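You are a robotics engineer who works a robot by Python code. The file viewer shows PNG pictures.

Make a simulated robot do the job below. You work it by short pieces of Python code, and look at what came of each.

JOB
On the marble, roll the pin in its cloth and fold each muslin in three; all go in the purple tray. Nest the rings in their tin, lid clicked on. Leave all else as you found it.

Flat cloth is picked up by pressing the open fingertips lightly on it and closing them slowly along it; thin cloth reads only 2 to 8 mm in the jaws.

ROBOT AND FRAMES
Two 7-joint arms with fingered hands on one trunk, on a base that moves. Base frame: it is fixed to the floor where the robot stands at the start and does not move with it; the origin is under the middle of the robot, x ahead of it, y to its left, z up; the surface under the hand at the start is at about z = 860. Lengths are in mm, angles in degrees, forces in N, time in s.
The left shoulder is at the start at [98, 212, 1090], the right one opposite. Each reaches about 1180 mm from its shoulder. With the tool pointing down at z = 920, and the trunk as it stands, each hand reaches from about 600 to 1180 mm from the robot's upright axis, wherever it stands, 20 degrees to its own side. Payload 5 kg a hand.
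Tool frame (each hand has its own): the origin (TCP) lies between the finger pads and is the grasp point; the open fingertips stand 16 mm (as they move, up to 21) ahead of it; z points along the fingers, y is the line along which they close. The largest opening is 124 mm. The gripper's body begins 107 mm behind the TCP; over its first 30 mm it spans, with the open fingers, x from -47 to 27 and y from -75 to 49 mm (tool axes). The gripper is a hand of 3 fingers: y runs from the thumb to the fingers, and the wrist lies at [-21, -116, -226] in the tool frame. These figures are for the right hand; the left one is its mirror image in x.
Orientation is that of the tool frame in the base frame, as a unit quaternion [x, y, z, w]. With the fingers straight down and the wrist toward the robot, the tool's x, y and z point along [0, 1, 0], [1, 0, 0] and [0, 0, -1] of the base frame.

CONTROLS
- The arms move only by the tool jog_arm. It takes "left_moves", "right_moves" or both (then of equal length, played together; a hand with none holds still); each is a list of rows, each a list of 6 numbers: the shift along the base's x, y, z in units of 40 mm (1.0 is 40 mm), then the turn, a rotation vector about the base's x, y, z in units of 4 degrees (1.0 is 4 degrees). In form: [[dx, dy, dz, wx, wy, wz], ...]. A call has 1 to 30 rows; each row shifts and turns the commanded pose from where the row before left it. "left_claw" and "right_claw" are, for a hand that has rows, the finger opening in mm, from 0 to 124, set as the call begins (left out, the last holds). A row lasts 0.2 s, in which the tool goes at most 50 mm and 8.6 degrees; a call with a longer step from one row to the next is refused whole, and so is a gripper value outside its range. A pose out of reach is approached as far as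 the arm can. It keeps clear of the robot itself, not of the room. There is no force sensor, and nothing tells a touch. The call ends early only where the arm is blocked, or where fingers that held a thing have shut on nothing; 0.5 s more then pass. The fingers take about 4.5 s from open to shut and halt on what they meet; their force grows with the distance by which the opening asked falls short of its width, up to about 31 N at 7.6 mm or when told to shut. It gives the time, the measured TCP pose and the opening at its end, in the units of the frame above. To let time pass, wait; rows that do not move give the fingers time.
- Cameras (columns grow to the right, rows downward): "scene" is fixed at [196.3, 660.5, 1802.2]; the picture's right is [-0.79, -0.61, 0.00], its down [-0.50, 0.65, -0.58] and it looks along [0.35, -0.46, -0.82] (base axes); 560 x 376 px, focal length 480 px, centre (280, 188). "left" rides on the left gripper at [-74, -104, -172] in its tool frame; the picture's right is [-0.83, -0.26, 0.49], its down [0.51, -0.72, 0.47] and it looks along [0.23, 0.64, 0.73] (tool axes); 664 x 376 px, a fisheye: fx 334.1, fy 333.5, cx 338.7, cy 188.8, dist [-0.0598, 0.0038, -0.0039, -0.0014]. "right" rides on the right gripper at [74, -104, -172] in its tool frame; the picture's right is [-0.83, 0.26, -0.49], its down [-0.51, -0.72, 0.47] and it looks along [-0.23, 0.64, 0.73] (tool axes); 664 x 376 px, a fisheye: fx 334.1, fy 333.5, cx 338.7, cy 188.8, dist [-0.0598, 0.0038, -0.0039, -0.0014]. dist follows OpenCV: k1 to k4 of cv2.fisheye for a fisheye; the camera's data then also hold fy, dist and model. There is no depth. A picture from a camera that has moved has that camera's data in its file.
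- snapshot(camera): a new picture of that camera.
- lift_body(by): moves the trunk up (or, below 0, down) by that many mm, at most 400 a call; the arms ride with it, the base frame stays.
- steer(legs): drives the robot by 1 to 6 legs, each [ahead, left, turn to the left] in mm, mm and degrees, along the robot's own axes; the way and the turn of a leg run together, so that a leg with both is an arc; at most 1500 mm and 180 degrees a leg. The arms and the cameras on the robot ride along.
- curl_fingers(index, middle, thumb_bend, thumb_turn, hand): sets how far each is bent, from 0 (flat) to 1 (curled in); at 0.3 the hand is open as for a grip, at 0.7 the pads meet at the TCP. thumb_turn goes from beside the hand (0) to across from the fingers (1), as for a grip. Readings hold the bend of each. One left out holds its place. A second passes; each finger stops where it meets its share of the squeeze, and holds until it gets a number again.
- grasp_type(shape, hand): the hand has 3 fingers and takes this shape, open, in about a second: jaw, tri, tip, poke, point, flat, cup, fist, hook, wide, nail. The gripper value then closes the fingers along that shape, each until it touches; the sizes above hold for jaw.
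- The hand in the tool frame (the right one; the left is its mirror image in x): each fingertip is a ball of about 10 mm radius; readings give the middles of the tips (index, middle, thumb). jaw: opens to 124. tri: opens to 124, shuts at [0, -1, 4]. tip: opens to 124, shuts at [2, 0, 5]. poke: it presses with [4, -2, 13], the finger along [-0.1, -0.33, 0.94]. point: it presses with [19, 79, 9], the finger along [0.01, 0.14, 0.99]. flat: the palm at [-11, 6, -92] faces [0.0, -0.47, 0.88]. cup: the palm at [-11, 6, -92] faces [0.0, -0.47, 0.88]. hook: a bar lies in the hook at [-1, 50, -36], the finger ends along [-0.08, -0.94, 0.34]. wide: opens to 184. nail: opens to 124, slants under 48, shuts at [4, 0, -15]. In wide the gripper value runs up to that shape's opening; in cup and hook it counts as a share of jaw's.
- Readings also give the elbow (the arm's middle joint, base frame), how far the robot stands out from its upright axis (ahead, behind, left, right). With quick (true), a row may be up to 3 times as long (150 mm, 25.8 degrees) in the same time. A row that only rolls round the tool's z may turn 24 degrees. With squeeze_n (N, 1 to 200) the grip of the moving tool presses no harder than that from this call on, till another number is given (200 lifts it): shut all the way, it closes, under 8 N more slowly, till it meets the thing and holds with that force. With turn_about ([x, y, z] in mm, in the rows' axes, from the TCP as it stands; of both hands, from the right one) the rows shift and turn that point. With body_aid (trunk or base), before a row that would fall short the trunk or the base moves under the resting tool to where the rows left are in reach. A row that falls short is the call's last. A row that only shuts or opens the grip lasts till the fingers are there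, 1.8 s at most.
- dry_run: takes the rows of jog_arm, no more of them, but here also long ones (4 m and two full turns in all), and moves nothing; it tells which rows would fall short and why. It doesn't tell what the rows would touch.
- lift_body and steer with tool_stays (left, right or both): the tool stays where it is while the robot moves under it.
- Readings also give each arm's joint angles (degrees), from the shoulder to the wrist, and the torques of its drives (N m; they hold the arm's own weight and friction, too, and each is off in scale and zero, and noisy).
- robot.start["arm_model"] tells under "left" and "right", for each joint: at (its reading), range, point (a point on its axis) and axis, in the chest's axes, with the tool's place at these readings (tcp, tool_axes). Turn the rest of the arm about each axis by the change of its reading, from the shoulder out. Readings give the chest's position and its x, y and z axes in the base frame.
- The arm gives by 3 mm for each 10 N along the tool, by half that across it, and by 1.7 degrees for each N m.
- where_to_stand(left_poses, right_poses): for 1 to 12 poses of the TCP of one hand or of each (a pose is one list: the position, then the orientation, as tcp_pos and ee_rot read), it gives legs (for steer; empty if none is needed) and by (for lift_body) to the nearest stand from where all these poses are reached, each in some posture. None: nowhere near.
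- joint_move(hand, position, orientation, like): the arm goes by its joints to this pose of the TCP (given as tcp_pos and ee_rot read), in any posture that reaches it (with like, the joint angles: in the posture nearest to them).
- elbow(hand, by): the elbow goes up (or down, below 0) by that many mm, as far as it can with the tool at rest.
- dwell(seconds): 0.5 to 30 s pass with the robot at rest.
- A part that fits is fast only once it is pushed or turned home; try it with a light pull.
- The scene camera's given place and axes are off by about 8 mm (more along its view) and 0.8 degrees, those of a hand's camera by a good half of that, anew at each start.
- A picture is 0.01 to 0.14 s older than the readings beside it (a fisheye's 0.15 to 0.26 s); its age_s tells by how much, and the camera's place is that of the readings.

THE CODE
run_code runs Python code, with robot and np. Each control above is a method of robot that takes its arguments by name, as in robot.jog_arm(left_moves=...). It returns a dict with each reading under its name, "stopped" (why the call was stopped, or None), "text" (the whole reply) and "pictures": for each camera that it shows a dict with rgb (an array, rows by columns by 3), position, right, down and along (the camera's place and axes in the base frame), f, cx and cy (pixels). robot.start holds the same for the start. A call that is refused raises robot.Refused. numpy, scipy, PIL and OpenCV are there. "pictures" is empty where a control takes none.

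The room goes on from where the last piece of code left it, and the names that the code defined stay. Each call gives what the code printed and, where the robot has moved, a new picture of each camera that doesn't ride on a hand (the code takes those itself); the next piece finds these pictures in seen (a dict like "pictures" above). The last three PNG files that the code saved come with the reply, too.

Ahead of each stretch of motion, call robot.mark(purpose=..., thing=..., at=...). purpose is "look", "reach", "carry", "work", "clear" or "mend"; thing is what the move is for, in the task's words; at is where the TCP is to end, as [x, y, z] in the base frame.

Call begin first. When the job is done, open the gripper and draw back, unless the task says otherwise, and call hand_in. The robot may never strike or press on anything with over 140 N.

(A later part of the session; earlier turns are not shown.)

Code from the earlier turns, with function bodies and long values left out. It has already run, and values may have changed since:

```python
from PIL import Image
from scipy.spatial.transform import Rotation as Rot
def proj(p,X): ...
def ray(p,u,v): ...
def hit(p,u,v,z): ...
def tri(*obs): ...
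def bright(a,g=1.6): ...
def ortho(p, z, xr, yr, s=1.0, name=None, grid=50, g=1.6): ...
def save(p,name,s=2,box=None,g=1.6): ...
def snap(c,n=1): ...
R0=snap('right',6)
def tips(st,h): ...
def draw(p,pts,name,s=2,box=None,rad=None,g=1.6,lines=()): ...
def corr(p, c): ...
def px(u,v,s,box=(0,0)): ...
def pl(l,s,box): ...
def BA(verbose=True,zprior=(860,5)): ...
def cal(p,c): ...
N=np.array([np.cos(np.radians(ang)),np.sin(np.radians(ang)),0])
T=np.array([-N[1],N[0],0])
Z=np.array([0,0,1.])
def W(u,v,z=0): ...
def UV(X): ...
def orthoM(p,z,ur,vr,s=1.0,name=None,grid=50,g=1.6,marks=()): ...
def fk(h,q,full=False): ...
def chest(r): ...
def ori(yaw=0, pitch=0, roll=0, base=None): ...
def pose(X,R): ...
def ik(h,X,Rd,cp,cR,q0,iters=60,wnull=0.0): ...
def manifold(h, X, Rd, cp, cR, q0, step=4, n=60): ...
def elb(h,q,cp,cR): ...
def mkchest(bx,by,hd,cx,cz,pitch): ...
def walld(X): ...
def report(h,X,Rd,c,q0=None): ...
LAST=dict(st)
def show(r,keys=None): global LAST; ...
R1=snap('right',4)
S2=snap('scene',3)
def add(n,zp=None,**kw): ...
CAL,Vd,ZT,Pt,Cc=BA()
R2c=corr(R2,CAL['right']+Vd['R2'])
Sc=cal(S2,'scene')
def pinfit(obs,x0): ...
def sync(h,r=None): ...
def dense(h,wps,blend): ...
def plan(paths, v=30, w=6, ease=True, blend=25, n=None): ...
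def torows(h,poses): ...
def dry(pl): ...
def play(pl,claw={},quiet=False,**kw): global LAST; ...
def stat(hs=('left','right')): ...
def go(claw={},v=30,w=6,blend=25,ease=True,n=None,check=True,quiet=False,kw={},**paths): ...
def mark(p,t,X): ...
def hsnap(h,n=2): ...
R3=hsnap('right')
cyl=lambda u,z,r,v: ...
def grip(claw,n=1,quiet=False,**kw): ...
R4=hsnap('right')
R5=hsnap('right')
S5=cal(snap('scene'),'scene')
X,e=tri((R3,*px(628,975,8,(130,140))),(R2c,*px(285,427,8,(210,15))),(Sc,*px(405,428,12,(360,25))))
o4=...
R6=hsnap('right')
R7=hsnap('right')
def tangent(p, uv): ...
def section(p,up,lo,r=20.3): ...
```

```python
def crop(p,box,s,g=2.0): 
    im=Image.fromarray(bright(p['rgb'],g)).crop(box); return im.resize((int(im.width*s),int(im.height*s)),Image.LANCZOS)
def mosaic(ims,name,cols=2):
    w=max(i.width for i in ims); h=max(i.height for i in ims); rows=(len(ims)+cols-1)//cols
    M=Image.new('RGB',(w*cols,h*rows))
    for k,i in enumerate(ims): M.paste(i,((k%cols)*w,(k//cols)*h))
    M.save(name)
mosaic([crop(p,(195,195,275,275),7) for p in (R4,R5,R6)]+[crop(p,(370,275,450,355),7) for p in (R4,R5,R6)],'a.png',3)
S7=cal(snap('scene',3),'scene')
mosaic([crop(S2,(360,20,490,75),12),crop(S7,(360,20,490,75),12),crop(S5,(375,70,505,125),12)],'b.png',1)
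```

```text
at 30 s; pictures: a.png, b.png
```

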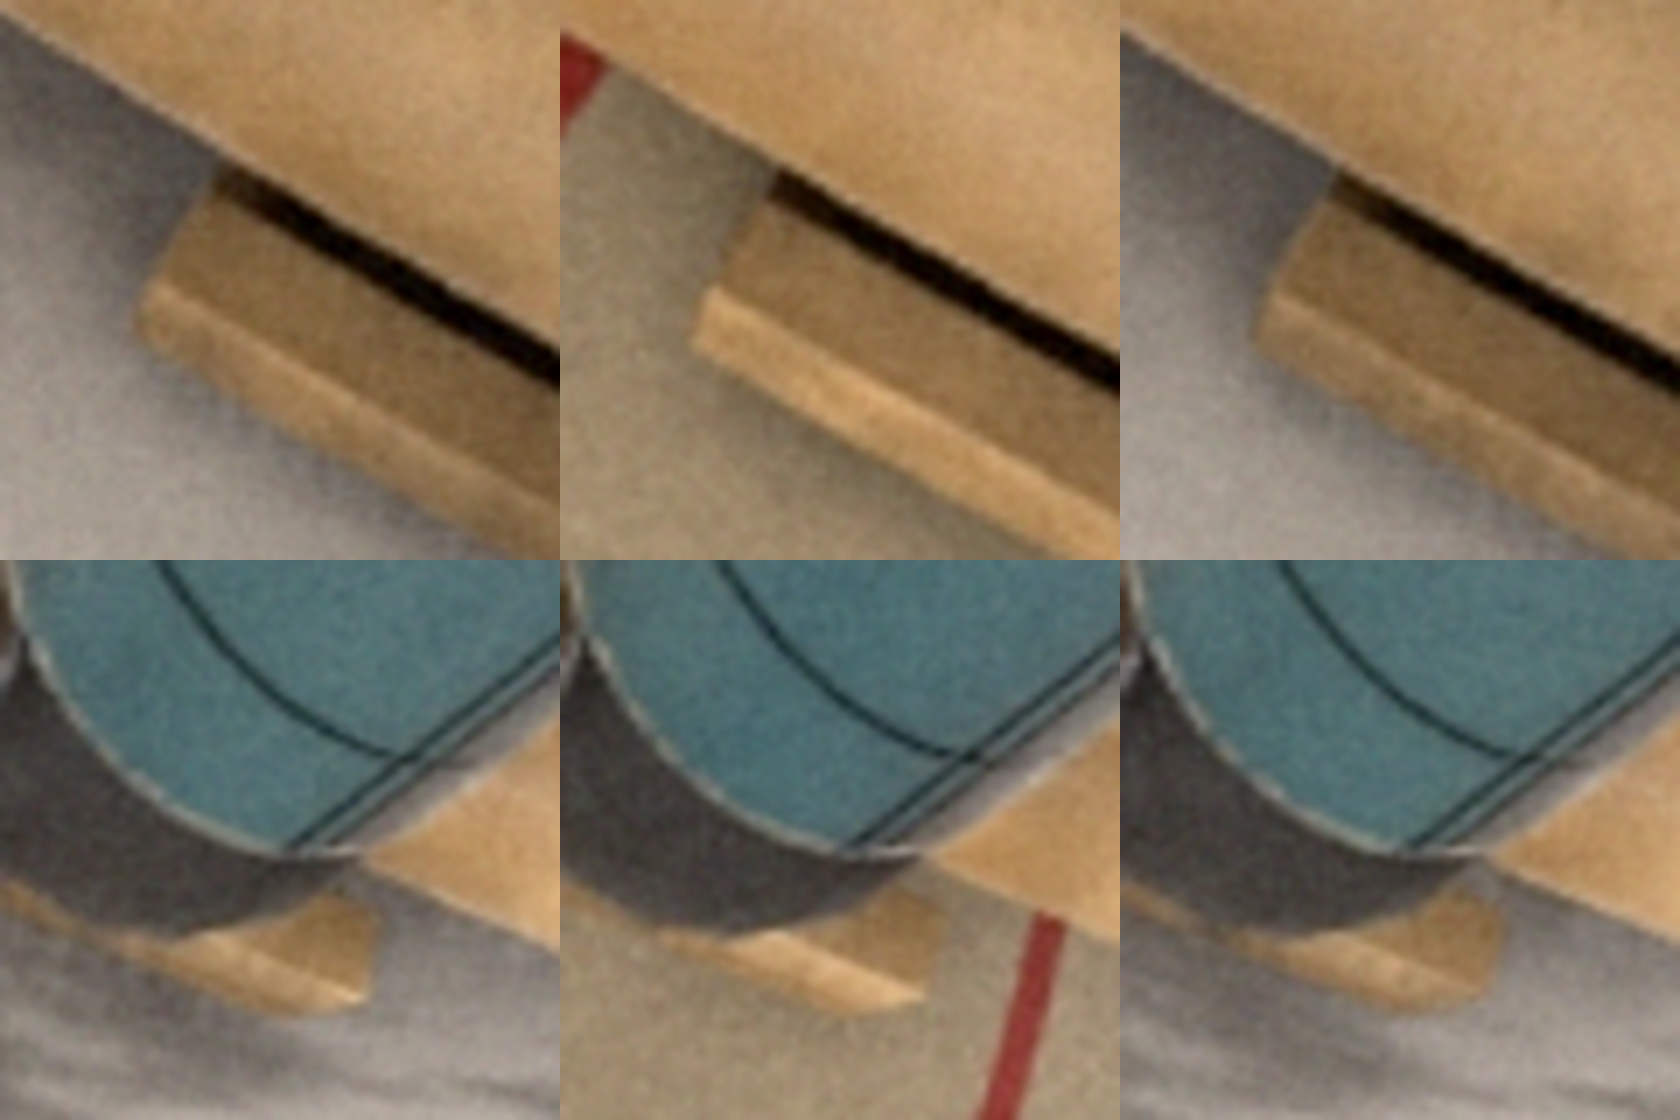

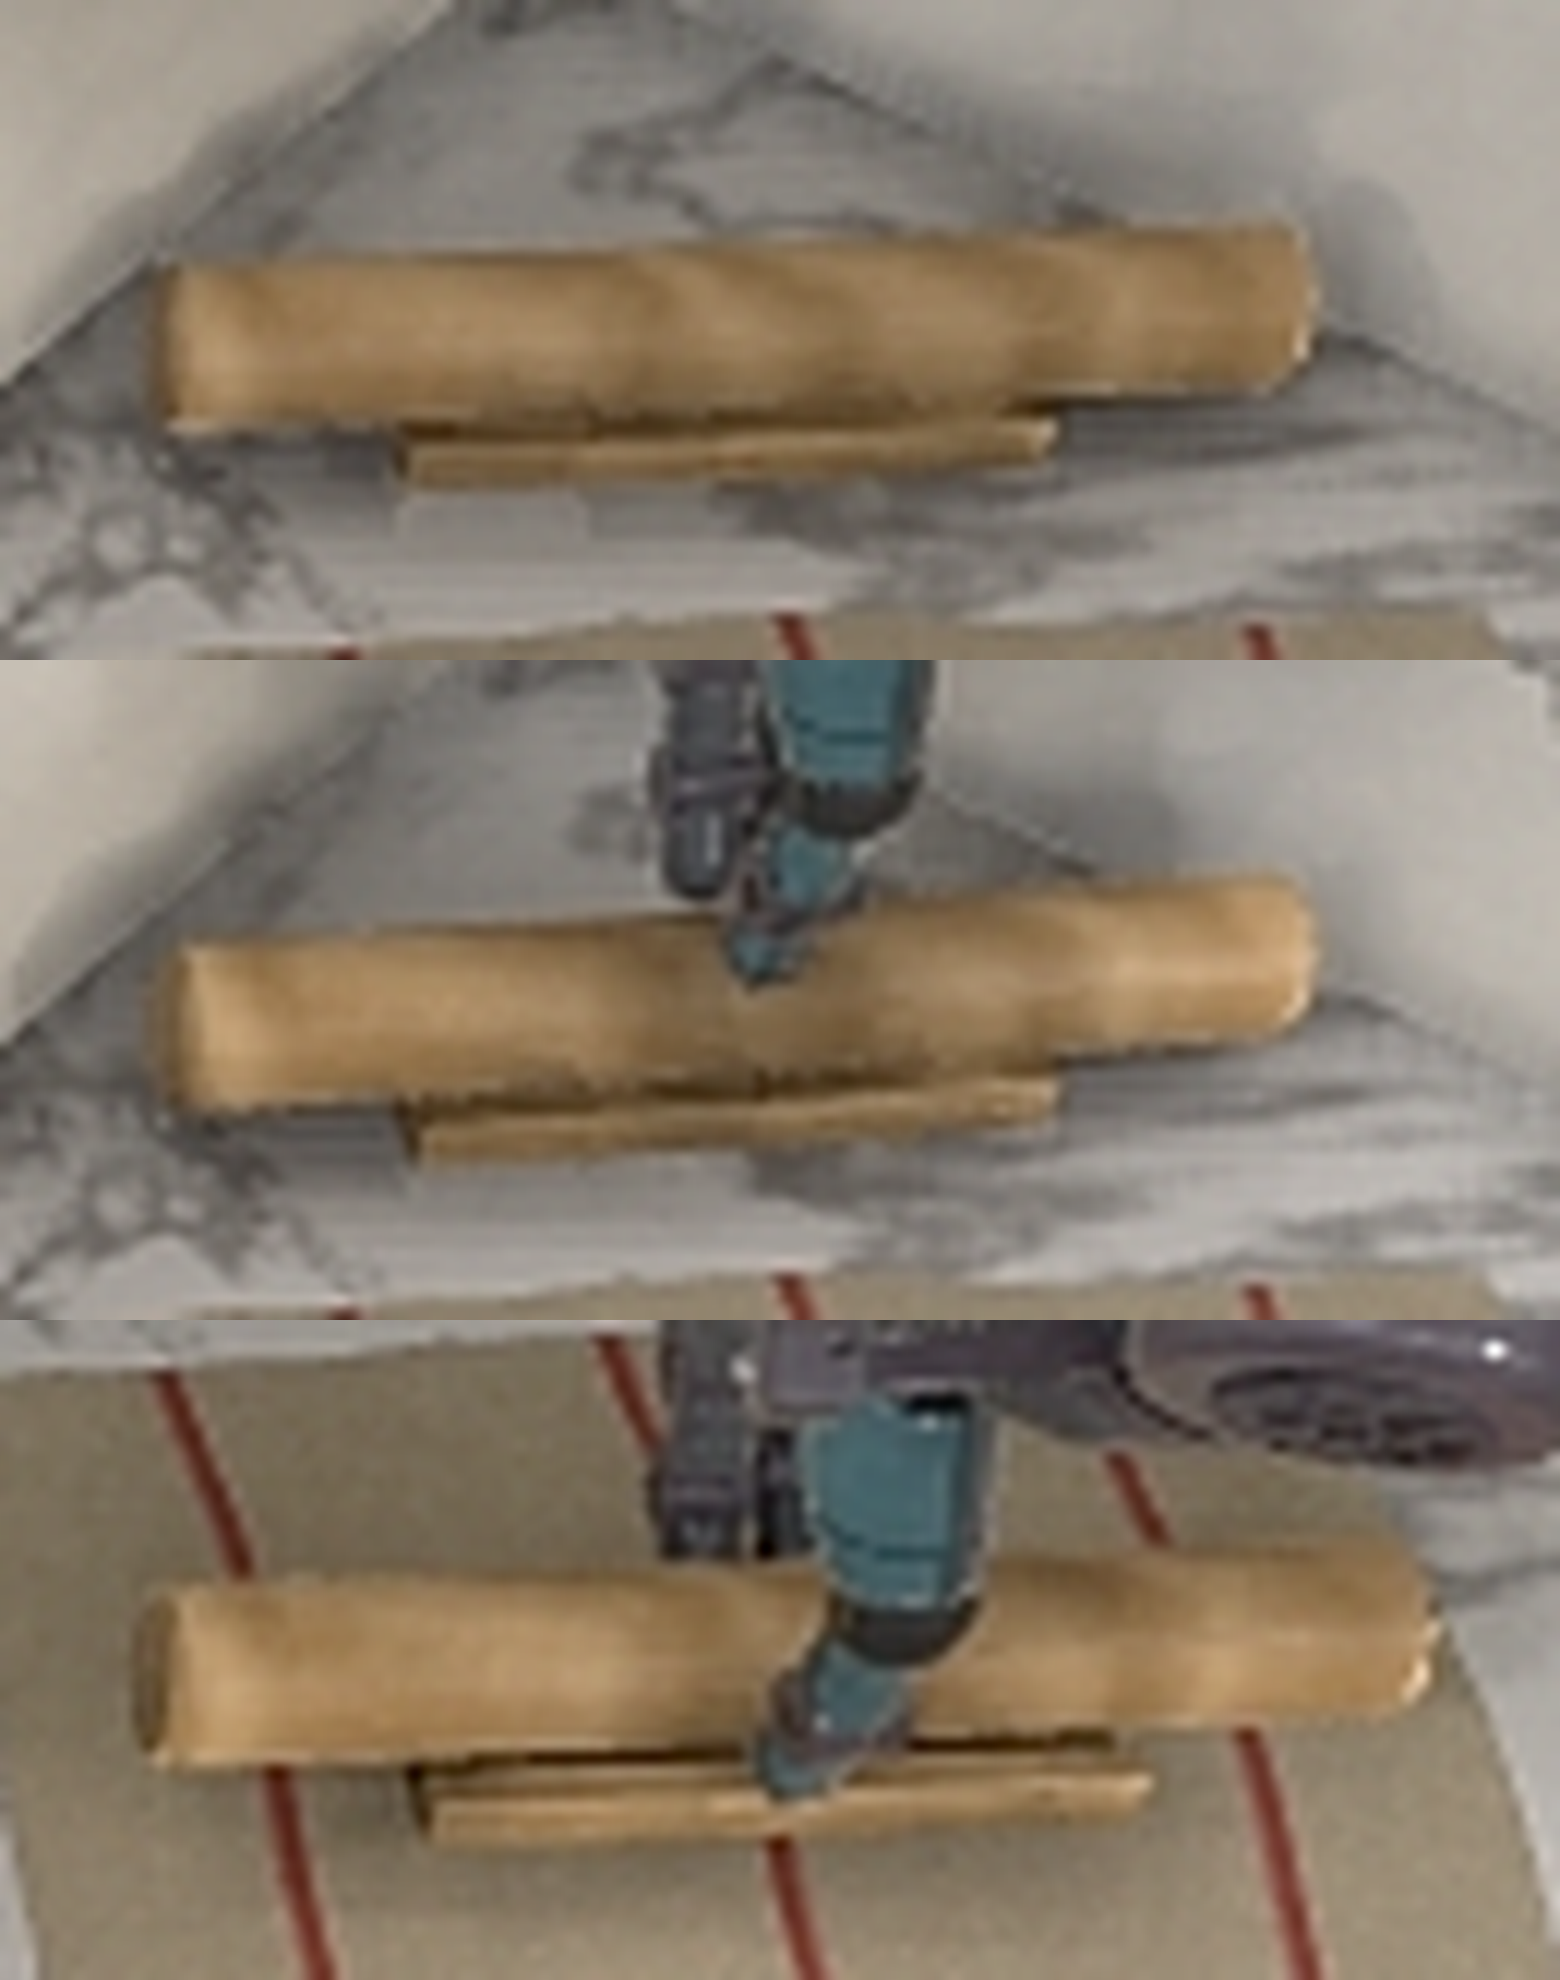

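```python
mosaic([crop(R1,(490,300,560,376),11,2.2),crop(R0,(440,305,510,376),11,2.2),crop(R3,(225,180,305,250),10,2.4),crop(S5,(400,92,430,120),26,2.4)],'a.png',2)
ax=Rot.from_quat(LAST['right_ee_rot']).as_matrix()
for z in(861.6,872): print([UV(hit(R7,*px(u,v,7,(190,210)),z)) for u,v in [(104,345),(112,305),(1410,918),(1462,900)]])
print('pin now',section(R7,px(450,380,2.4),px(400,520,2.4)),section(R7,px(1090,712,2.4),px(1020,805,2.4)))
```

```text
[array([711.1, 170.3, 861.6]), array([715.4, 171.5, 861.6]), array([717.8,   5.2, 861.6]), array([722.6,  -1.9, 861.6])]
[array([707.7, 170.1, 872. ]), array([711.7, 171.2, 872. ]), array([714. ,  12.5, 872. ]), array([718.6,   5.7, 872. ])]
pin now (np.float64(26.2), np.float64(222.2), [(882, np.float64(738.2), np.float64(21.2)), (885, np.float64(736.8), np.float64(20.9)), (888, np.float64(735.3), np.float64(20.6)), (891, np.float64(733.8), np.float64(20.3))]) (np.float64(28.7), np.float64(225.4), [(882, np.float64(749.5), np.float64(21.4)), (885, np.float64(747.8), np.float64(21.0)), (888, np.float64(746.2), np.float64(20.7)), (891, np.float64(744.5), np.float64(20.4))])
at 30 s; pictures: a.png
```

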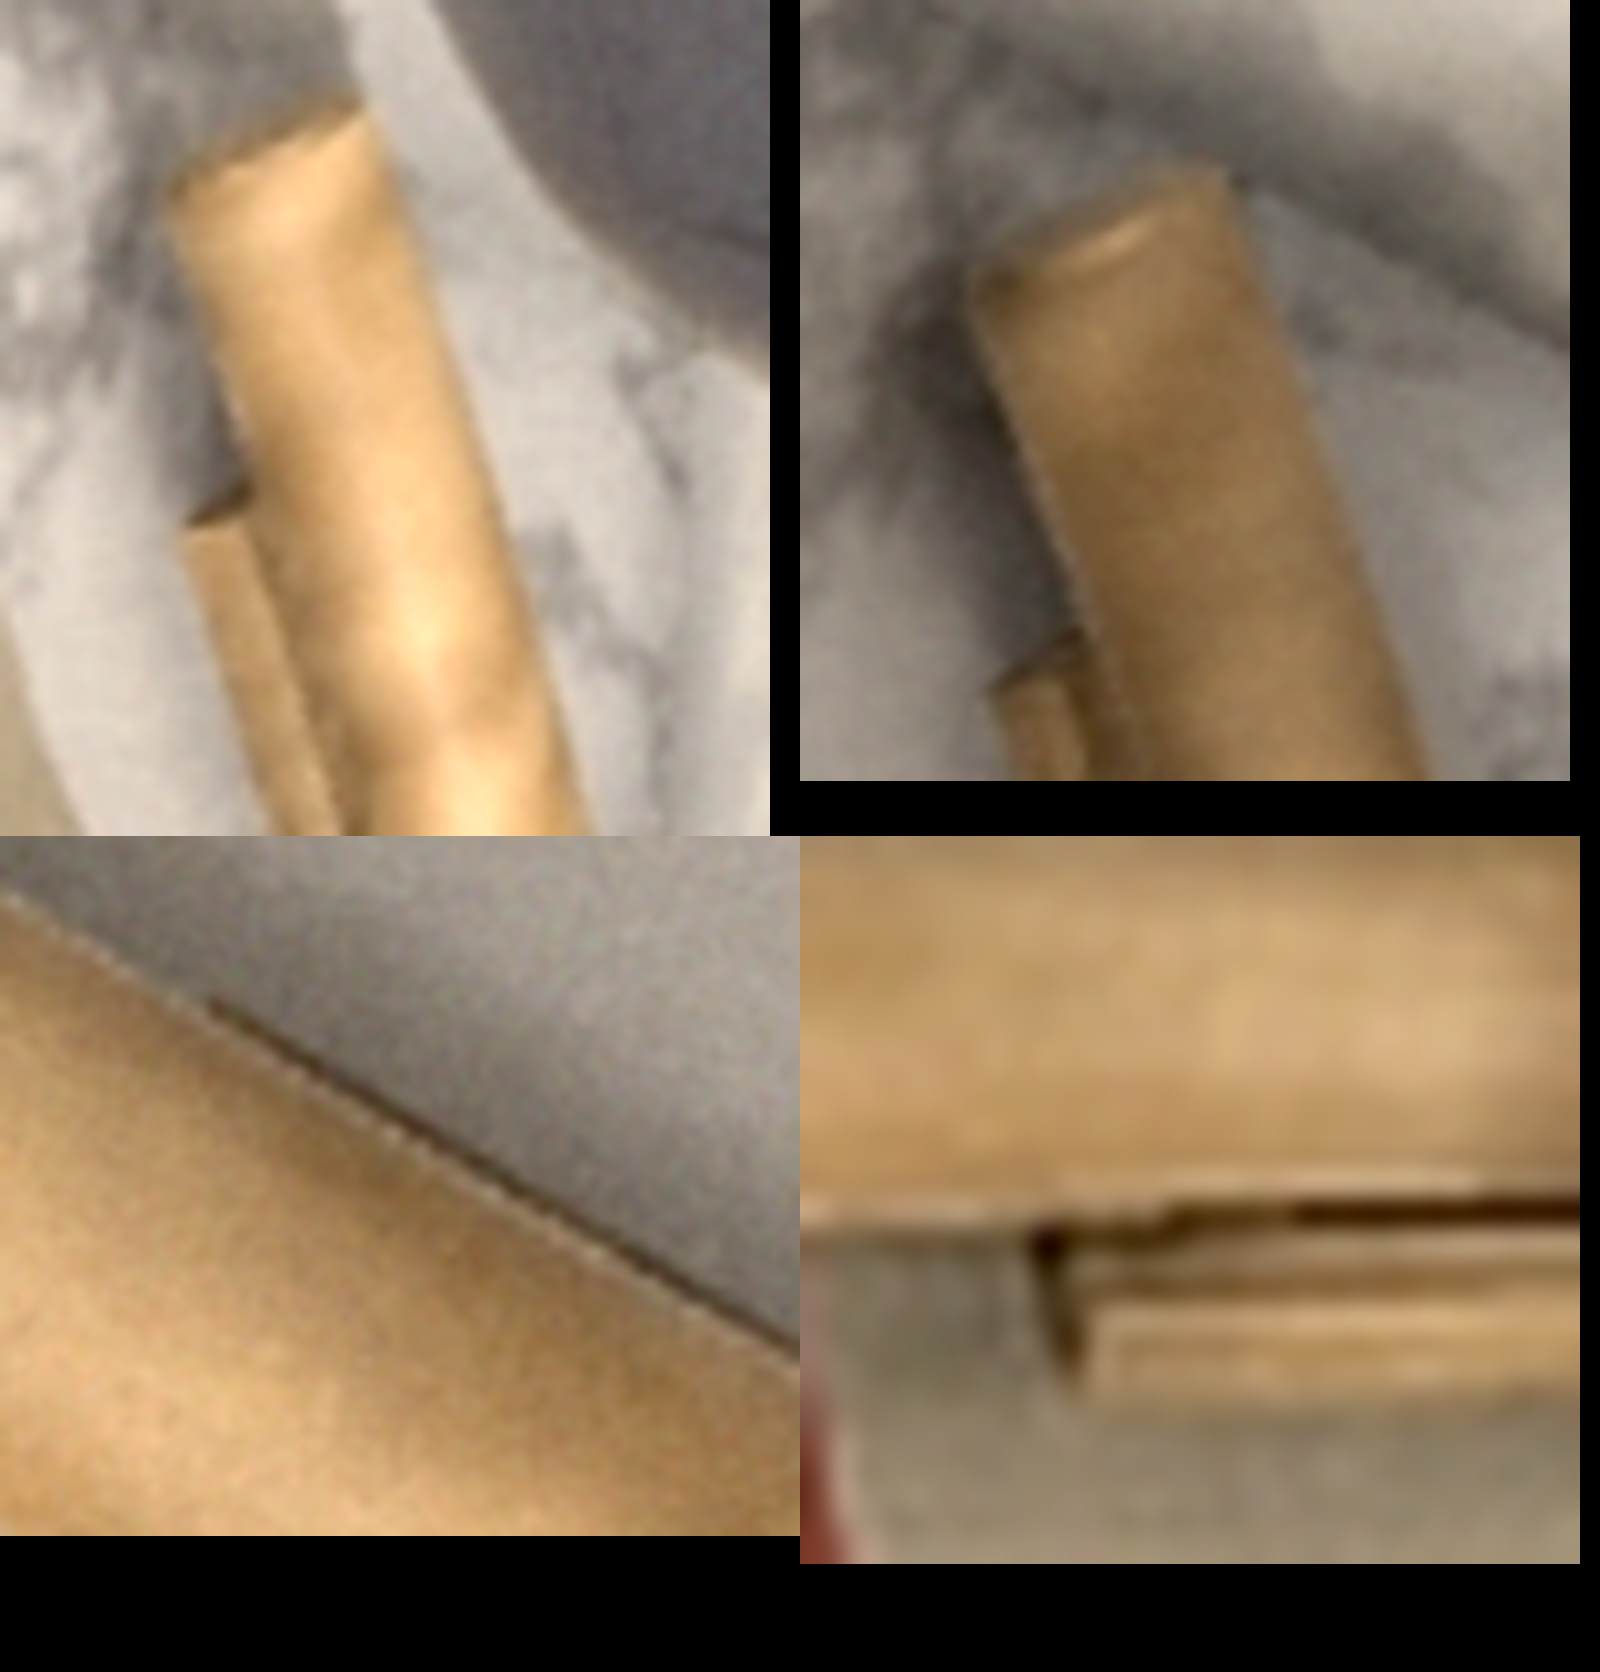

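```python
mark('mend','pin',W(742.5,93,893.5))
grip({'right':54},n=5,quiet=True)
go(right=[(W(742.5,93,893.7),ori(2.5))],v=12)
grip({'right':0},n=4,squeeze_n=10)
R8=hsnap('right'); save(R8,'a.png',2.4)
```

```text
t32.8 right uvz [743.   92.9 893.4] err [ 0.5 -0.1 -0.3] [-0.2  0.1 -0.1] w 53.1 tips [[8.9, 37.2, 5.2], [-15.6, 36.8, 4.9], [0.1, -38.5, 3.8]] 
    q [ 82.  14. -75.  56.  40. -58.  47.] tq [46.18, 0.65, 15.84, 7.32, -0.96, 1.04, 0.04] elb [ 275. -195. 1171.] wall 259
t34.9 right uvz [743.3  92.4 893.8] err [ 0.8 -0.6  0.1] [-0.2  0.2 -0.1] w 33.9 tips [[7.6, 24.1, 5.1], [-15.4, 28.4, 5.1], [0.6, -31.3, 4.4]] 
    q [ 82.  14. -75.  56.  40. -58.  47.] tq [44.49, -0.82, 15.07, 6.61, -0.5, 0.64, -0.11] elb [ 276. -194. 1172.] wall 260
at 35 s; pictures: scene, a.png
```

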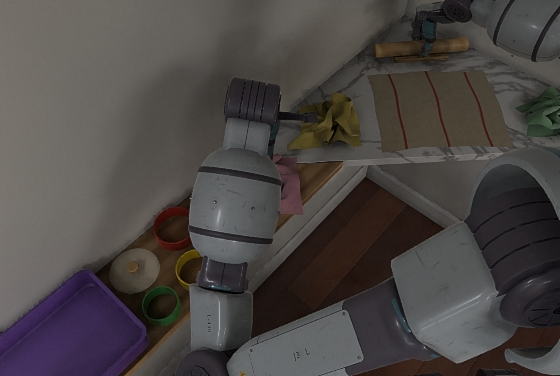

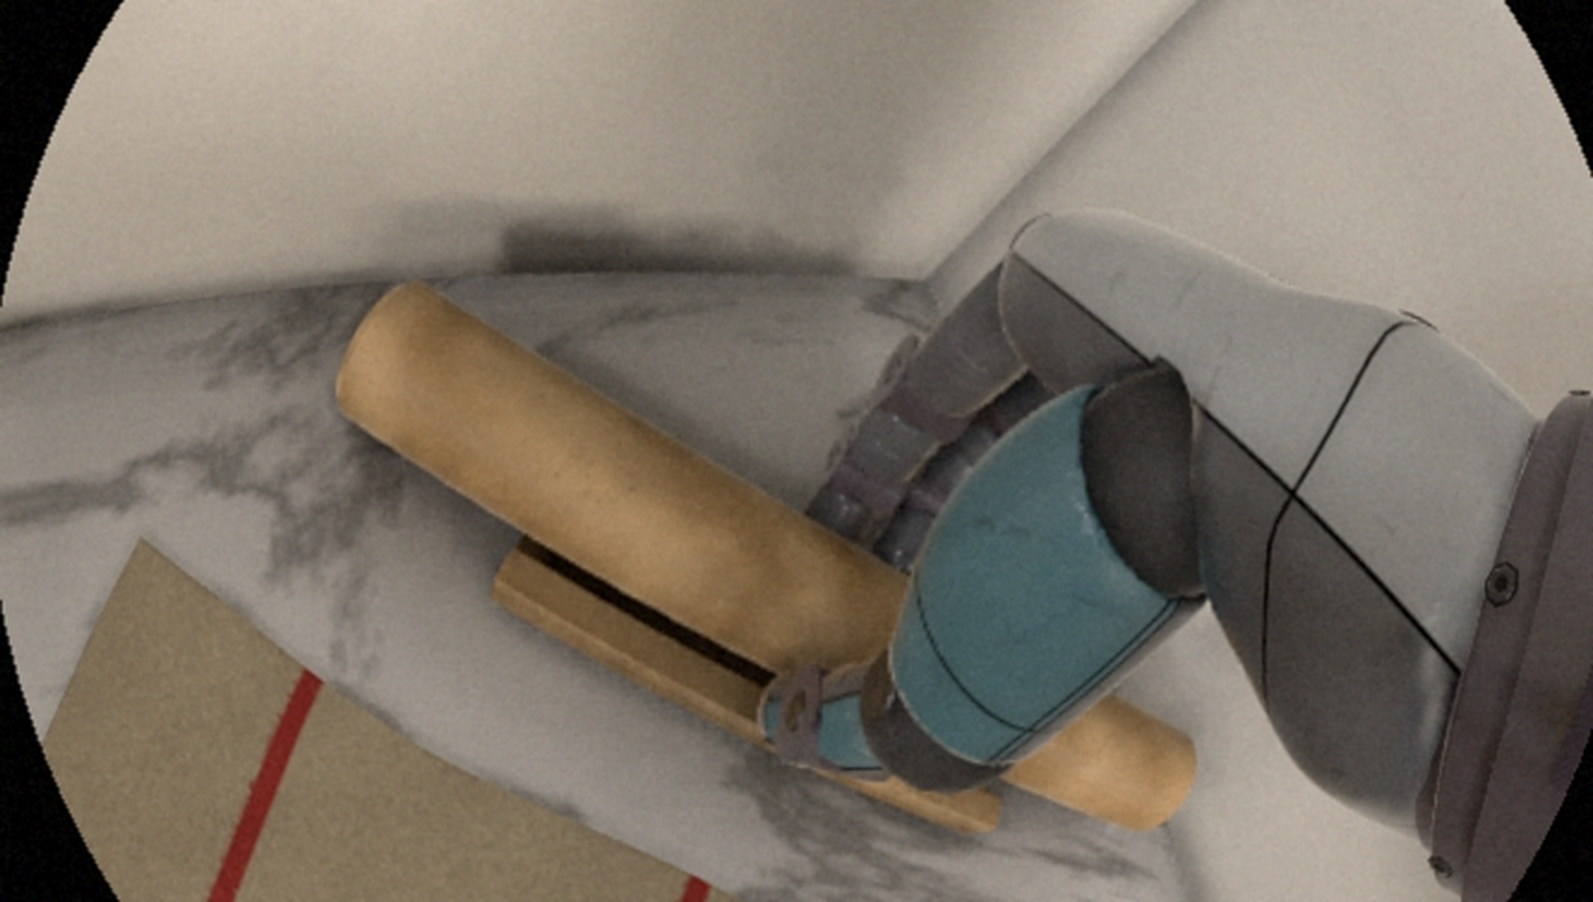

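```python
mosaic([crop(R8,(190,200,290,290),8),crop(R8,(330,280,430,370),8)],'a.png',2)
for z in(861.6,872): print([UV(hit(R8,*px(u,v,2.4),z)) for u,v in [(493,594),(500,577),(975,833),(996,826),(516,549)]])
print('pin now',section(R8,px(720,462,2.4),px(660,613,2.4)))
print(tips(LAST,'right')@np.array([N,T,Z]).T)
```

```text
[array([709. , 170.4, 861.6]), array([714.3, 171.2, 861.6]), array([714.5,   5.3, 861.6]), array([719.9,  -2.6, 861.6]), array([723.9, 171.6, 861.6])]
[array([705.2, 169.9, 872. ]), array([710.3, 170.7, 872. ]), array([710.5,  13.2, 872. ]), array([715.6,   5.7, 872. ]), array([719.4, 171. , 872. ])]
pin now (np.float64(30.8), np.float64(201.2), [(882, np.float64(745.1), np.float64(21.4)), (885, np.float64(743.3), np.float64(21.1)), (888, np.float64(741.5), np.float64(20.7)), (891, np.float64(739.7), np.float64(20.4))])
[[767.02764145 100.96863346 888.59673457]
 [772.28697355  78.16892839 888.65034856]
 [711.97190855  91.65764541 889.50325363]]
at 35 s; pictures: a.png
```

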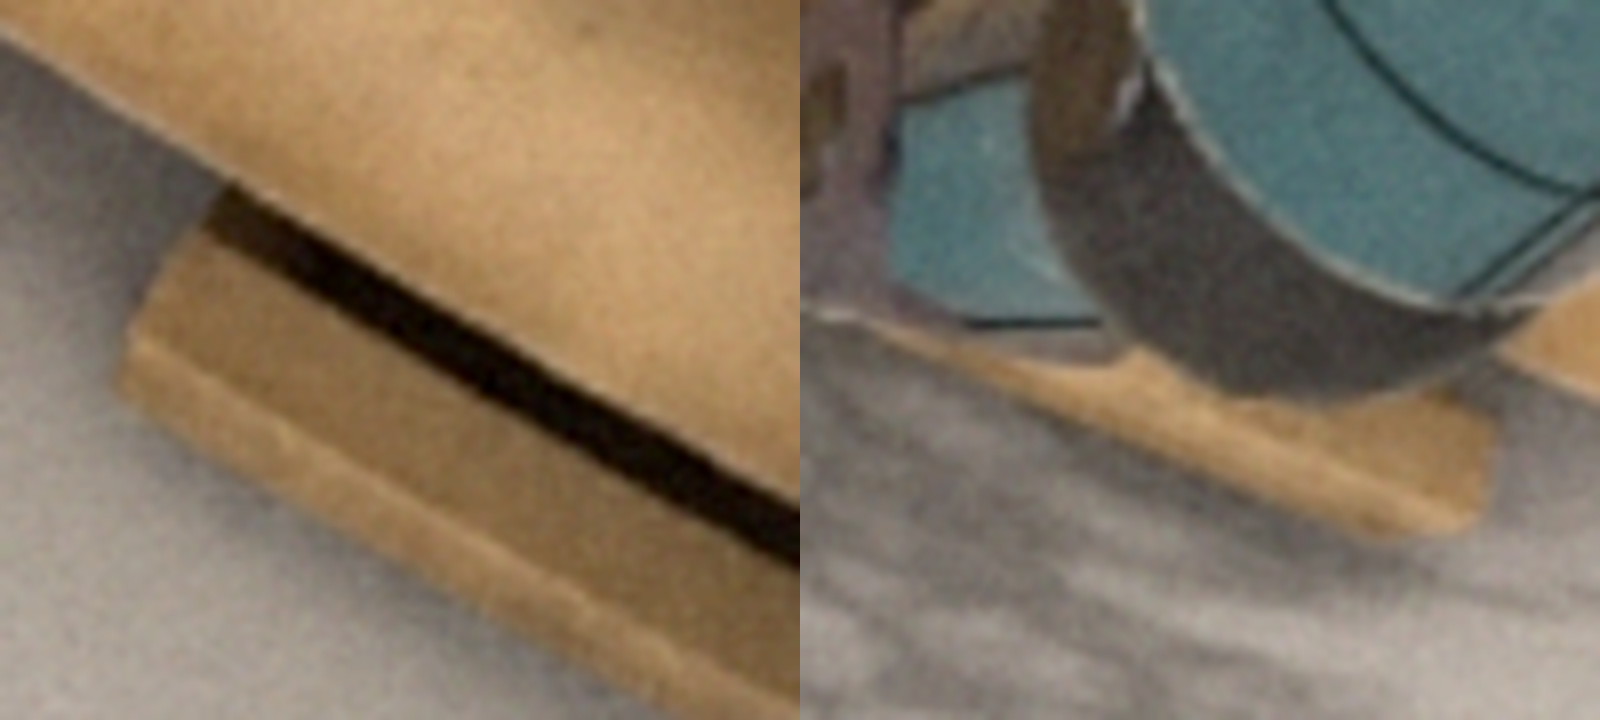

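```python
mark('carry','pin',W(520,98,890))
go(right=[(W(742.5,93,915),ori(2.5))],v=8)
R9=hsnap('right'); save(R9,'a.png',2.4)
```

```text
t36.0 right uvz [742.8  92.8 914.6] err [ 0.3 -0.2 -0.4] [-0.2  0.1 -0.1] w 33.1 tips [[7.6, 24.1, 5.1], [-15.8, 26.8, 4.3], [-0.5, -30.1, 3.6]] 
    q [ 83.  14. -75.  58.  41. -60.  47.] tq [47.92, -0.24, 16.85, 7.52, -0.93, 1.1, -0.03] elb [ 277. -200. 1179.] wall 254
at 36 s; pictures: scene, a.png
```

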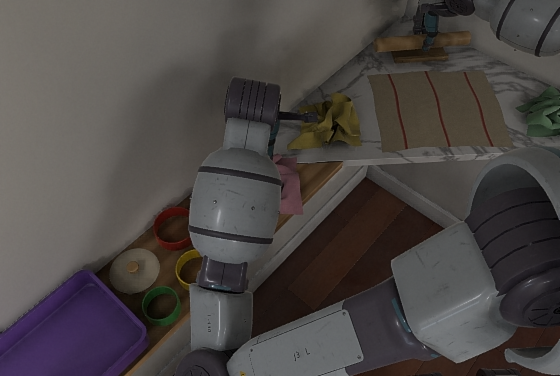

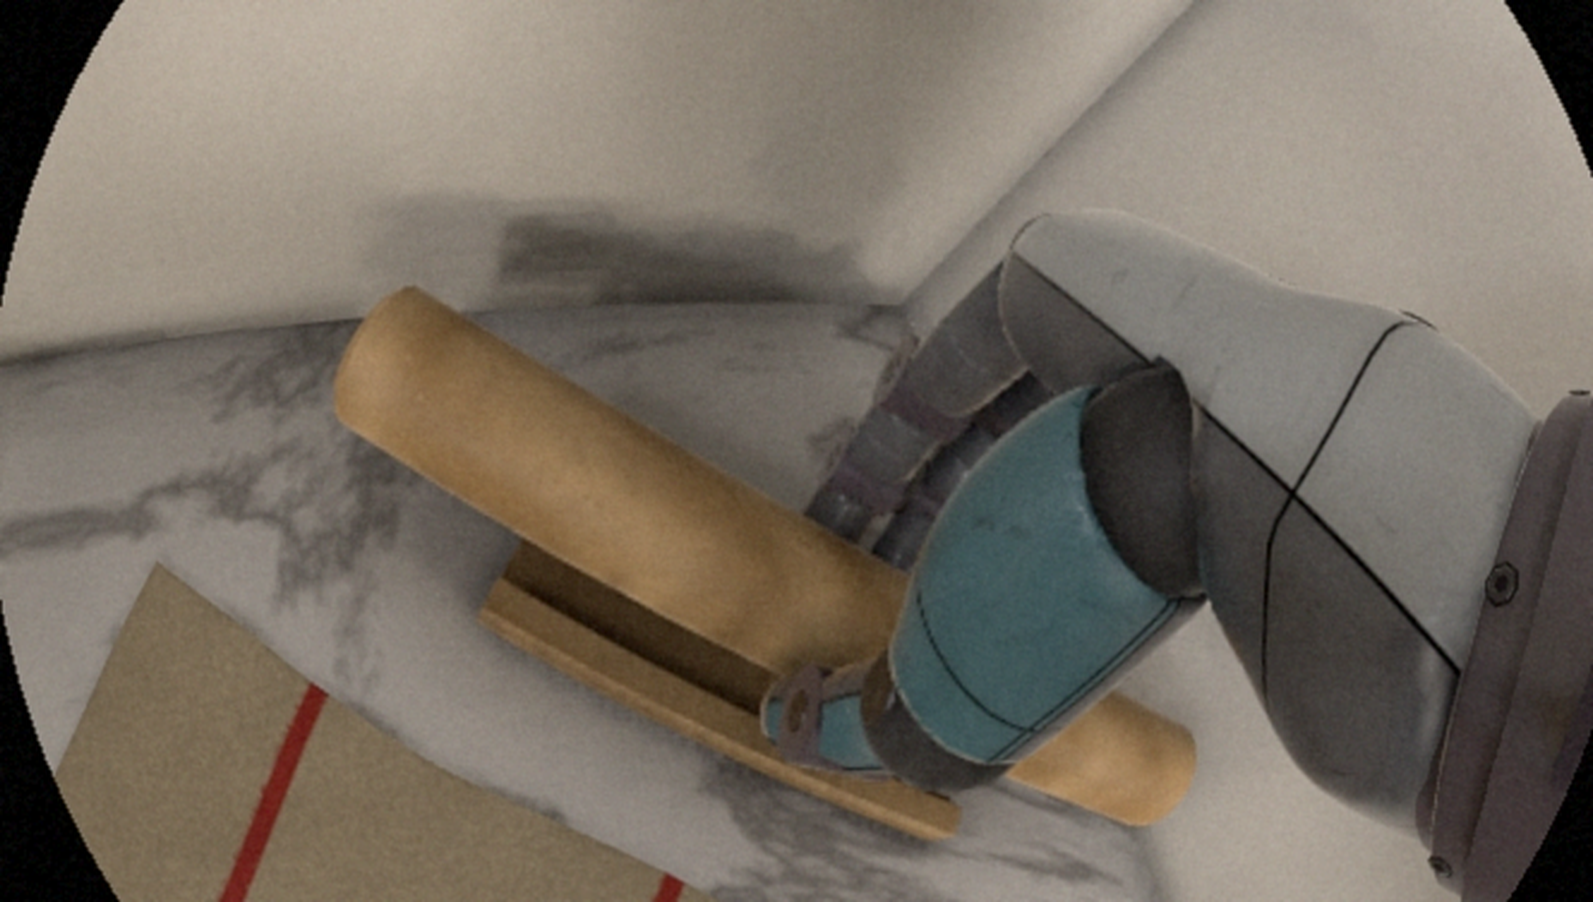

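```python
S9=cal(snap('scene',3),'scene')
print(section(R9,px(455,312,2.4),px(400,466,2.4)),section(R9,px(720,464,2.4),px(660,615,2.4)),section(R9,px(1140,705,2.4),px(1075,802,2.4)),sep='\n')
for uv,z in [((337,415),905),((413,286),920),((1196,765),925),((1140,826),905)]: print(UV(hit(R9,*px(*uv,2.4),z)))
go(right=[(W(700,95,928),ori(2)),(W(550,99,920),ori(-2.5)),(W(520,99,900),ori(-2.5))],v=[20,30,18])
R10=hsnap('right'); S10=cal(snap('scene',3),'scene')
draw(R10,[],'a.png',2.4,lines=[cyl(520,896,20.3,236),cyl(516,896,20.3,-44)])
draw(S10,[],'b.png',10,(365,60,520,160),lines=[cyl(520,896,20.3,236),cyl(516,896,20.3,-44)])
```

```text
(np.float64(29.3), np.float64(202.9), [(882, np.float64(750.0), np.float64(23.3)), (885, np.float64(748.3), np.float64(22.9)), (888, np.float64(746.6), np.float64(22.6)), (891, np.float64(744.9), np.float64(22.2))])
(np.float64(30.8), np.float64(201.1), [(882, np.float64(756.7), np.float64(23.8)), (885, np.float64(754.9), np.float64(23.5)), (888, np.float64(753.2), np.float64(23.1)), (891, np.float64(751.4), np.float64(22.8))])
(np.float64(32.8), np.float64(216.4), [(882, np.float64(766.9), np.float64(22.6)), (885, np.float64(765.0), np.float64(22.3)), (888, np.float64(763.0), np.float64(22.0)), (891, np.float64(761.1), np.float64(21.6))])
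[715.4 229.2 905. ]
[750.9 232.5 920. ]
[752.4 -53.1 925. ]
[731.7 -49.8 905. ]
t38.6 right uvz [519.4  98.7 898.9] err [-0.6 -0.3 -1.1] [0.3 0.  0.1] w 33.1 tips [[7.6, 24.1, 5.1], [-15.8, 26.8, 4.3], [-0.5, -30.1, 3.6]] 
    q [ 74.  29. -78. 101.  28. -80.  74.] tq [37.1, 1.6, 20.41, 8.32, -1.5, 0.74, -0.06] elb [ 212. -319. 1130.] wall 217
at 39 s; pictures: scene, a.png, b.png
```

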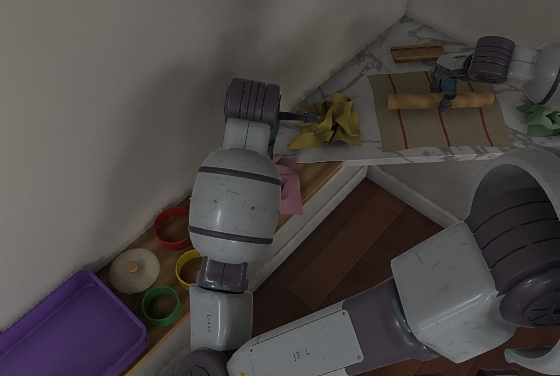

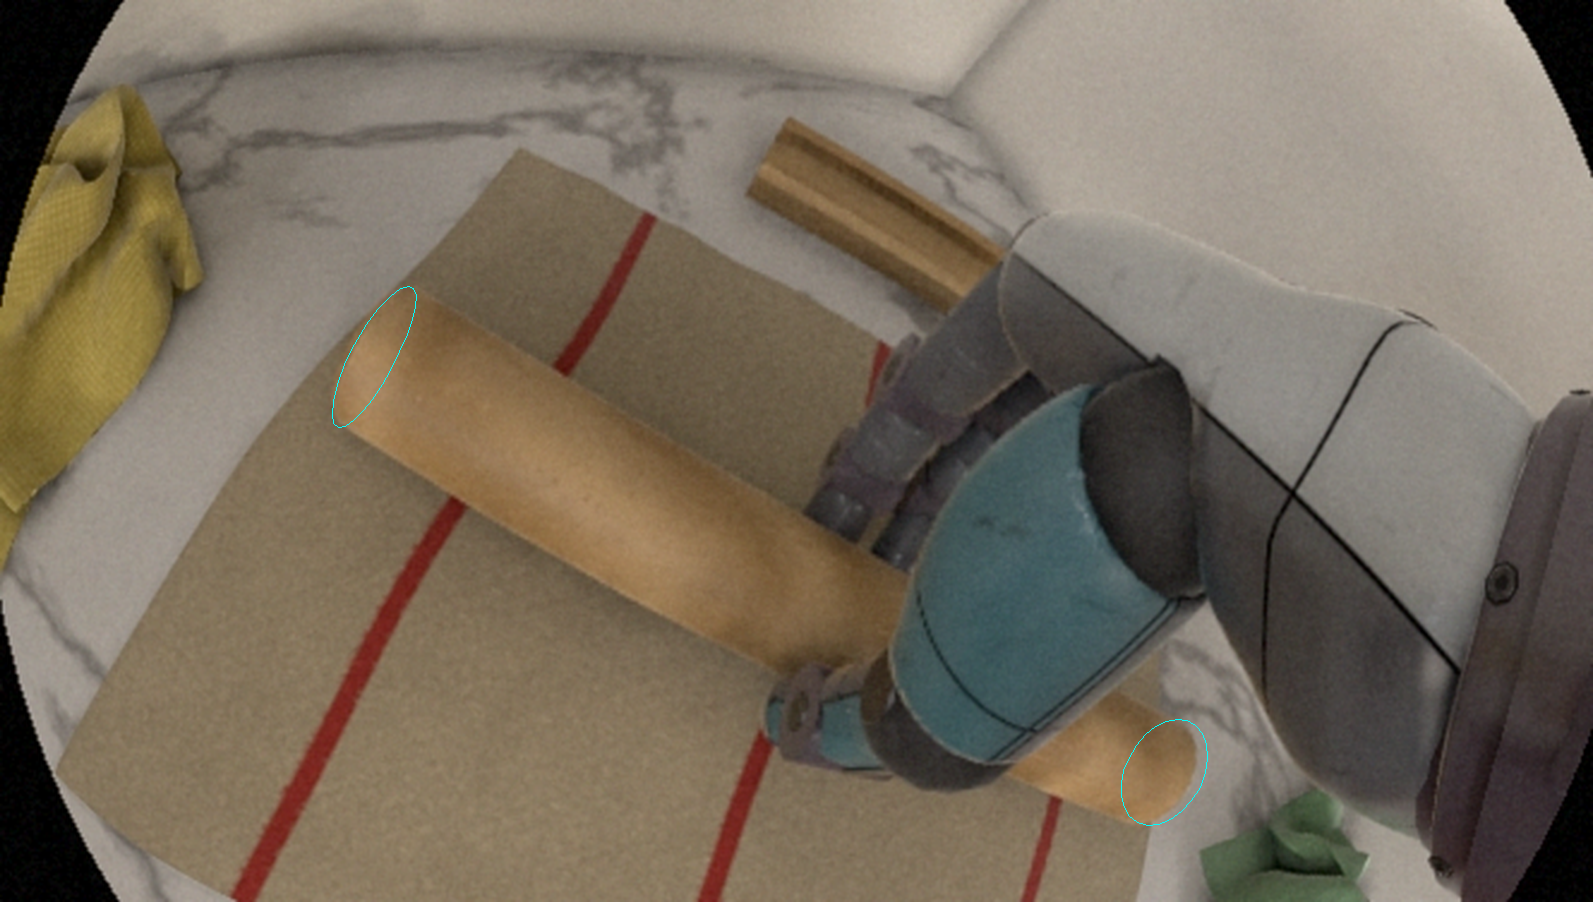

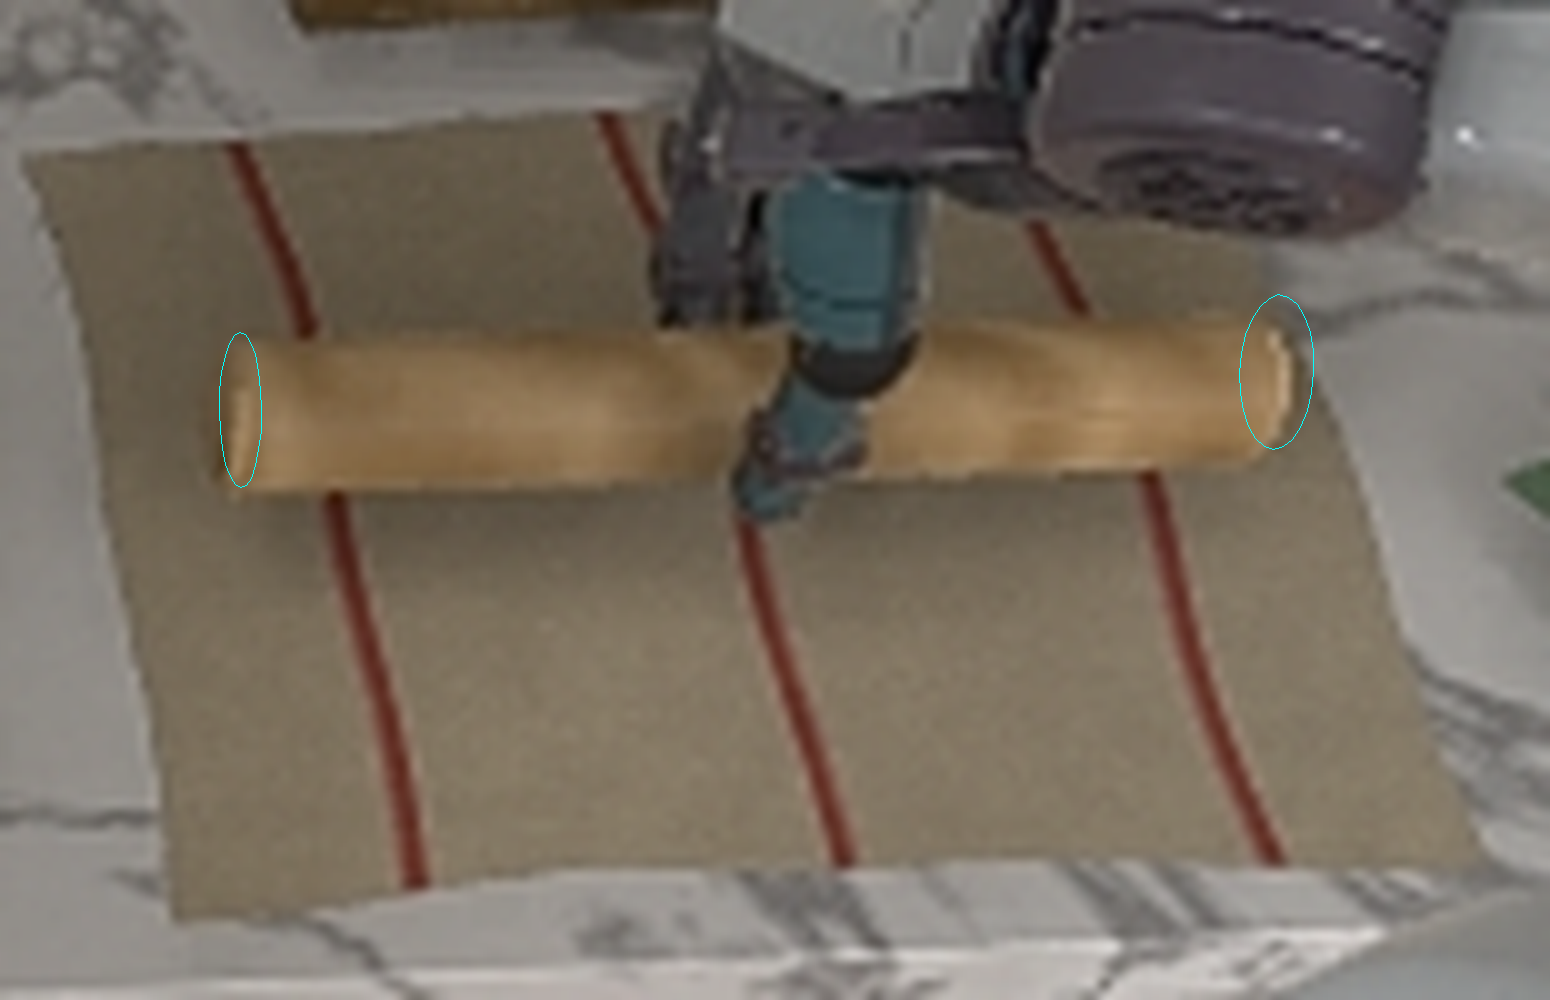

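```python
go(right=[(W(520,99,887.5),ori(-2.5))],v=5)
```

```text
t39.8 right uvz [520.5  98.6 887.1] err [ 0.5 -0.4 -0.4] [0.3 0.  0.3] w 33.1 tips [[7.6, 24.1, 5.1], [-15.8, 26.8, 4.3], [-0.5, -30.1, 3.6]] 
    q [ 74.  29. -79. 100.  28. -78.  74.] tq [35.75, 2.61, 20.03, 8.14, -1.49, 0.77, -0.06] elb [ 211. -317. 1128.] wall 219
at 40 s; pictures: scene
```

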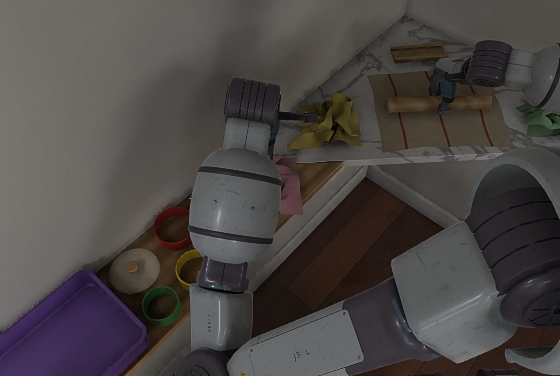

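```python
def line(h,wps,n=None,**k): return plan({h:wps},n=n,**k)[h]
mark('clear','pin',W(520,99,930))
grip({'right':58},n=4,quiet=True)
go(right=[(W(520,99,932),ori(-2.5))],v=20,quiet=True)
mark('reach','cloth of the pin',W(410,-5,878))
go(left=[(W(370,350,1000),ori()),(W(416,215,930),ori()),(W(416,205,886),ori())],right=[(W(470,20,940),ori()),(W(410,-5,915),ori()),(W(410,-5,886),ori())],claw={'left':36,'right':36},v=[32,28,18])
L11=hsnap('left'); R11=hsnap('right')
edge=[W(376,275,ZT),W(382.4,212,ZT),W(386,160,ZT),W(383.4,100,ZT),W(376,-11,ZT),W(373,-67,ZT)]
draw(L11,tips(LAST,'left'),'a.png',2.4,rad=10,lines=[edge]); draw(R11,tips(LAST,'right'),'b.png',2.4,rad=10,lines=[edge])
```

```text
t46.9 left uvz [416.3 205.2 886. ] err [0.3 0.2 0. ] [-0.1 -0.1 -0.3] w 37.1 tips [[-6.9, 27.6, 4.9], [14.6, 28.2, 4.2], [-0.2, -29.1, 4.3]] 
    q [ 31.  24. -30. 120.   9. -89.  36.] tq [23.85, 7.05, 6.93, 12.7, -0.6, 1.43, 0.23] elb [ -8. 486. 927.] wall 393
t46.9 right uvz [410.1  -5.2 885.3] err [ 0.1 -0.2 -0.7] [-0.  -0.1 -0.2] w 35.4 tips [[7.8, 27.5, 5.1], [-16.1, 27.2, 5.3], [-0.4, -28.9, 4.6]] 
    q [ 68.  46. -79. 120.  25. -78.  76.] tq [26.52, 8.79, 17.35, 8.58, -1.39, 0.55, -0.01] elb [ 127. -435. 1140.] wall 194
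at 47 s; pictures: scene, a.png, b.png
```

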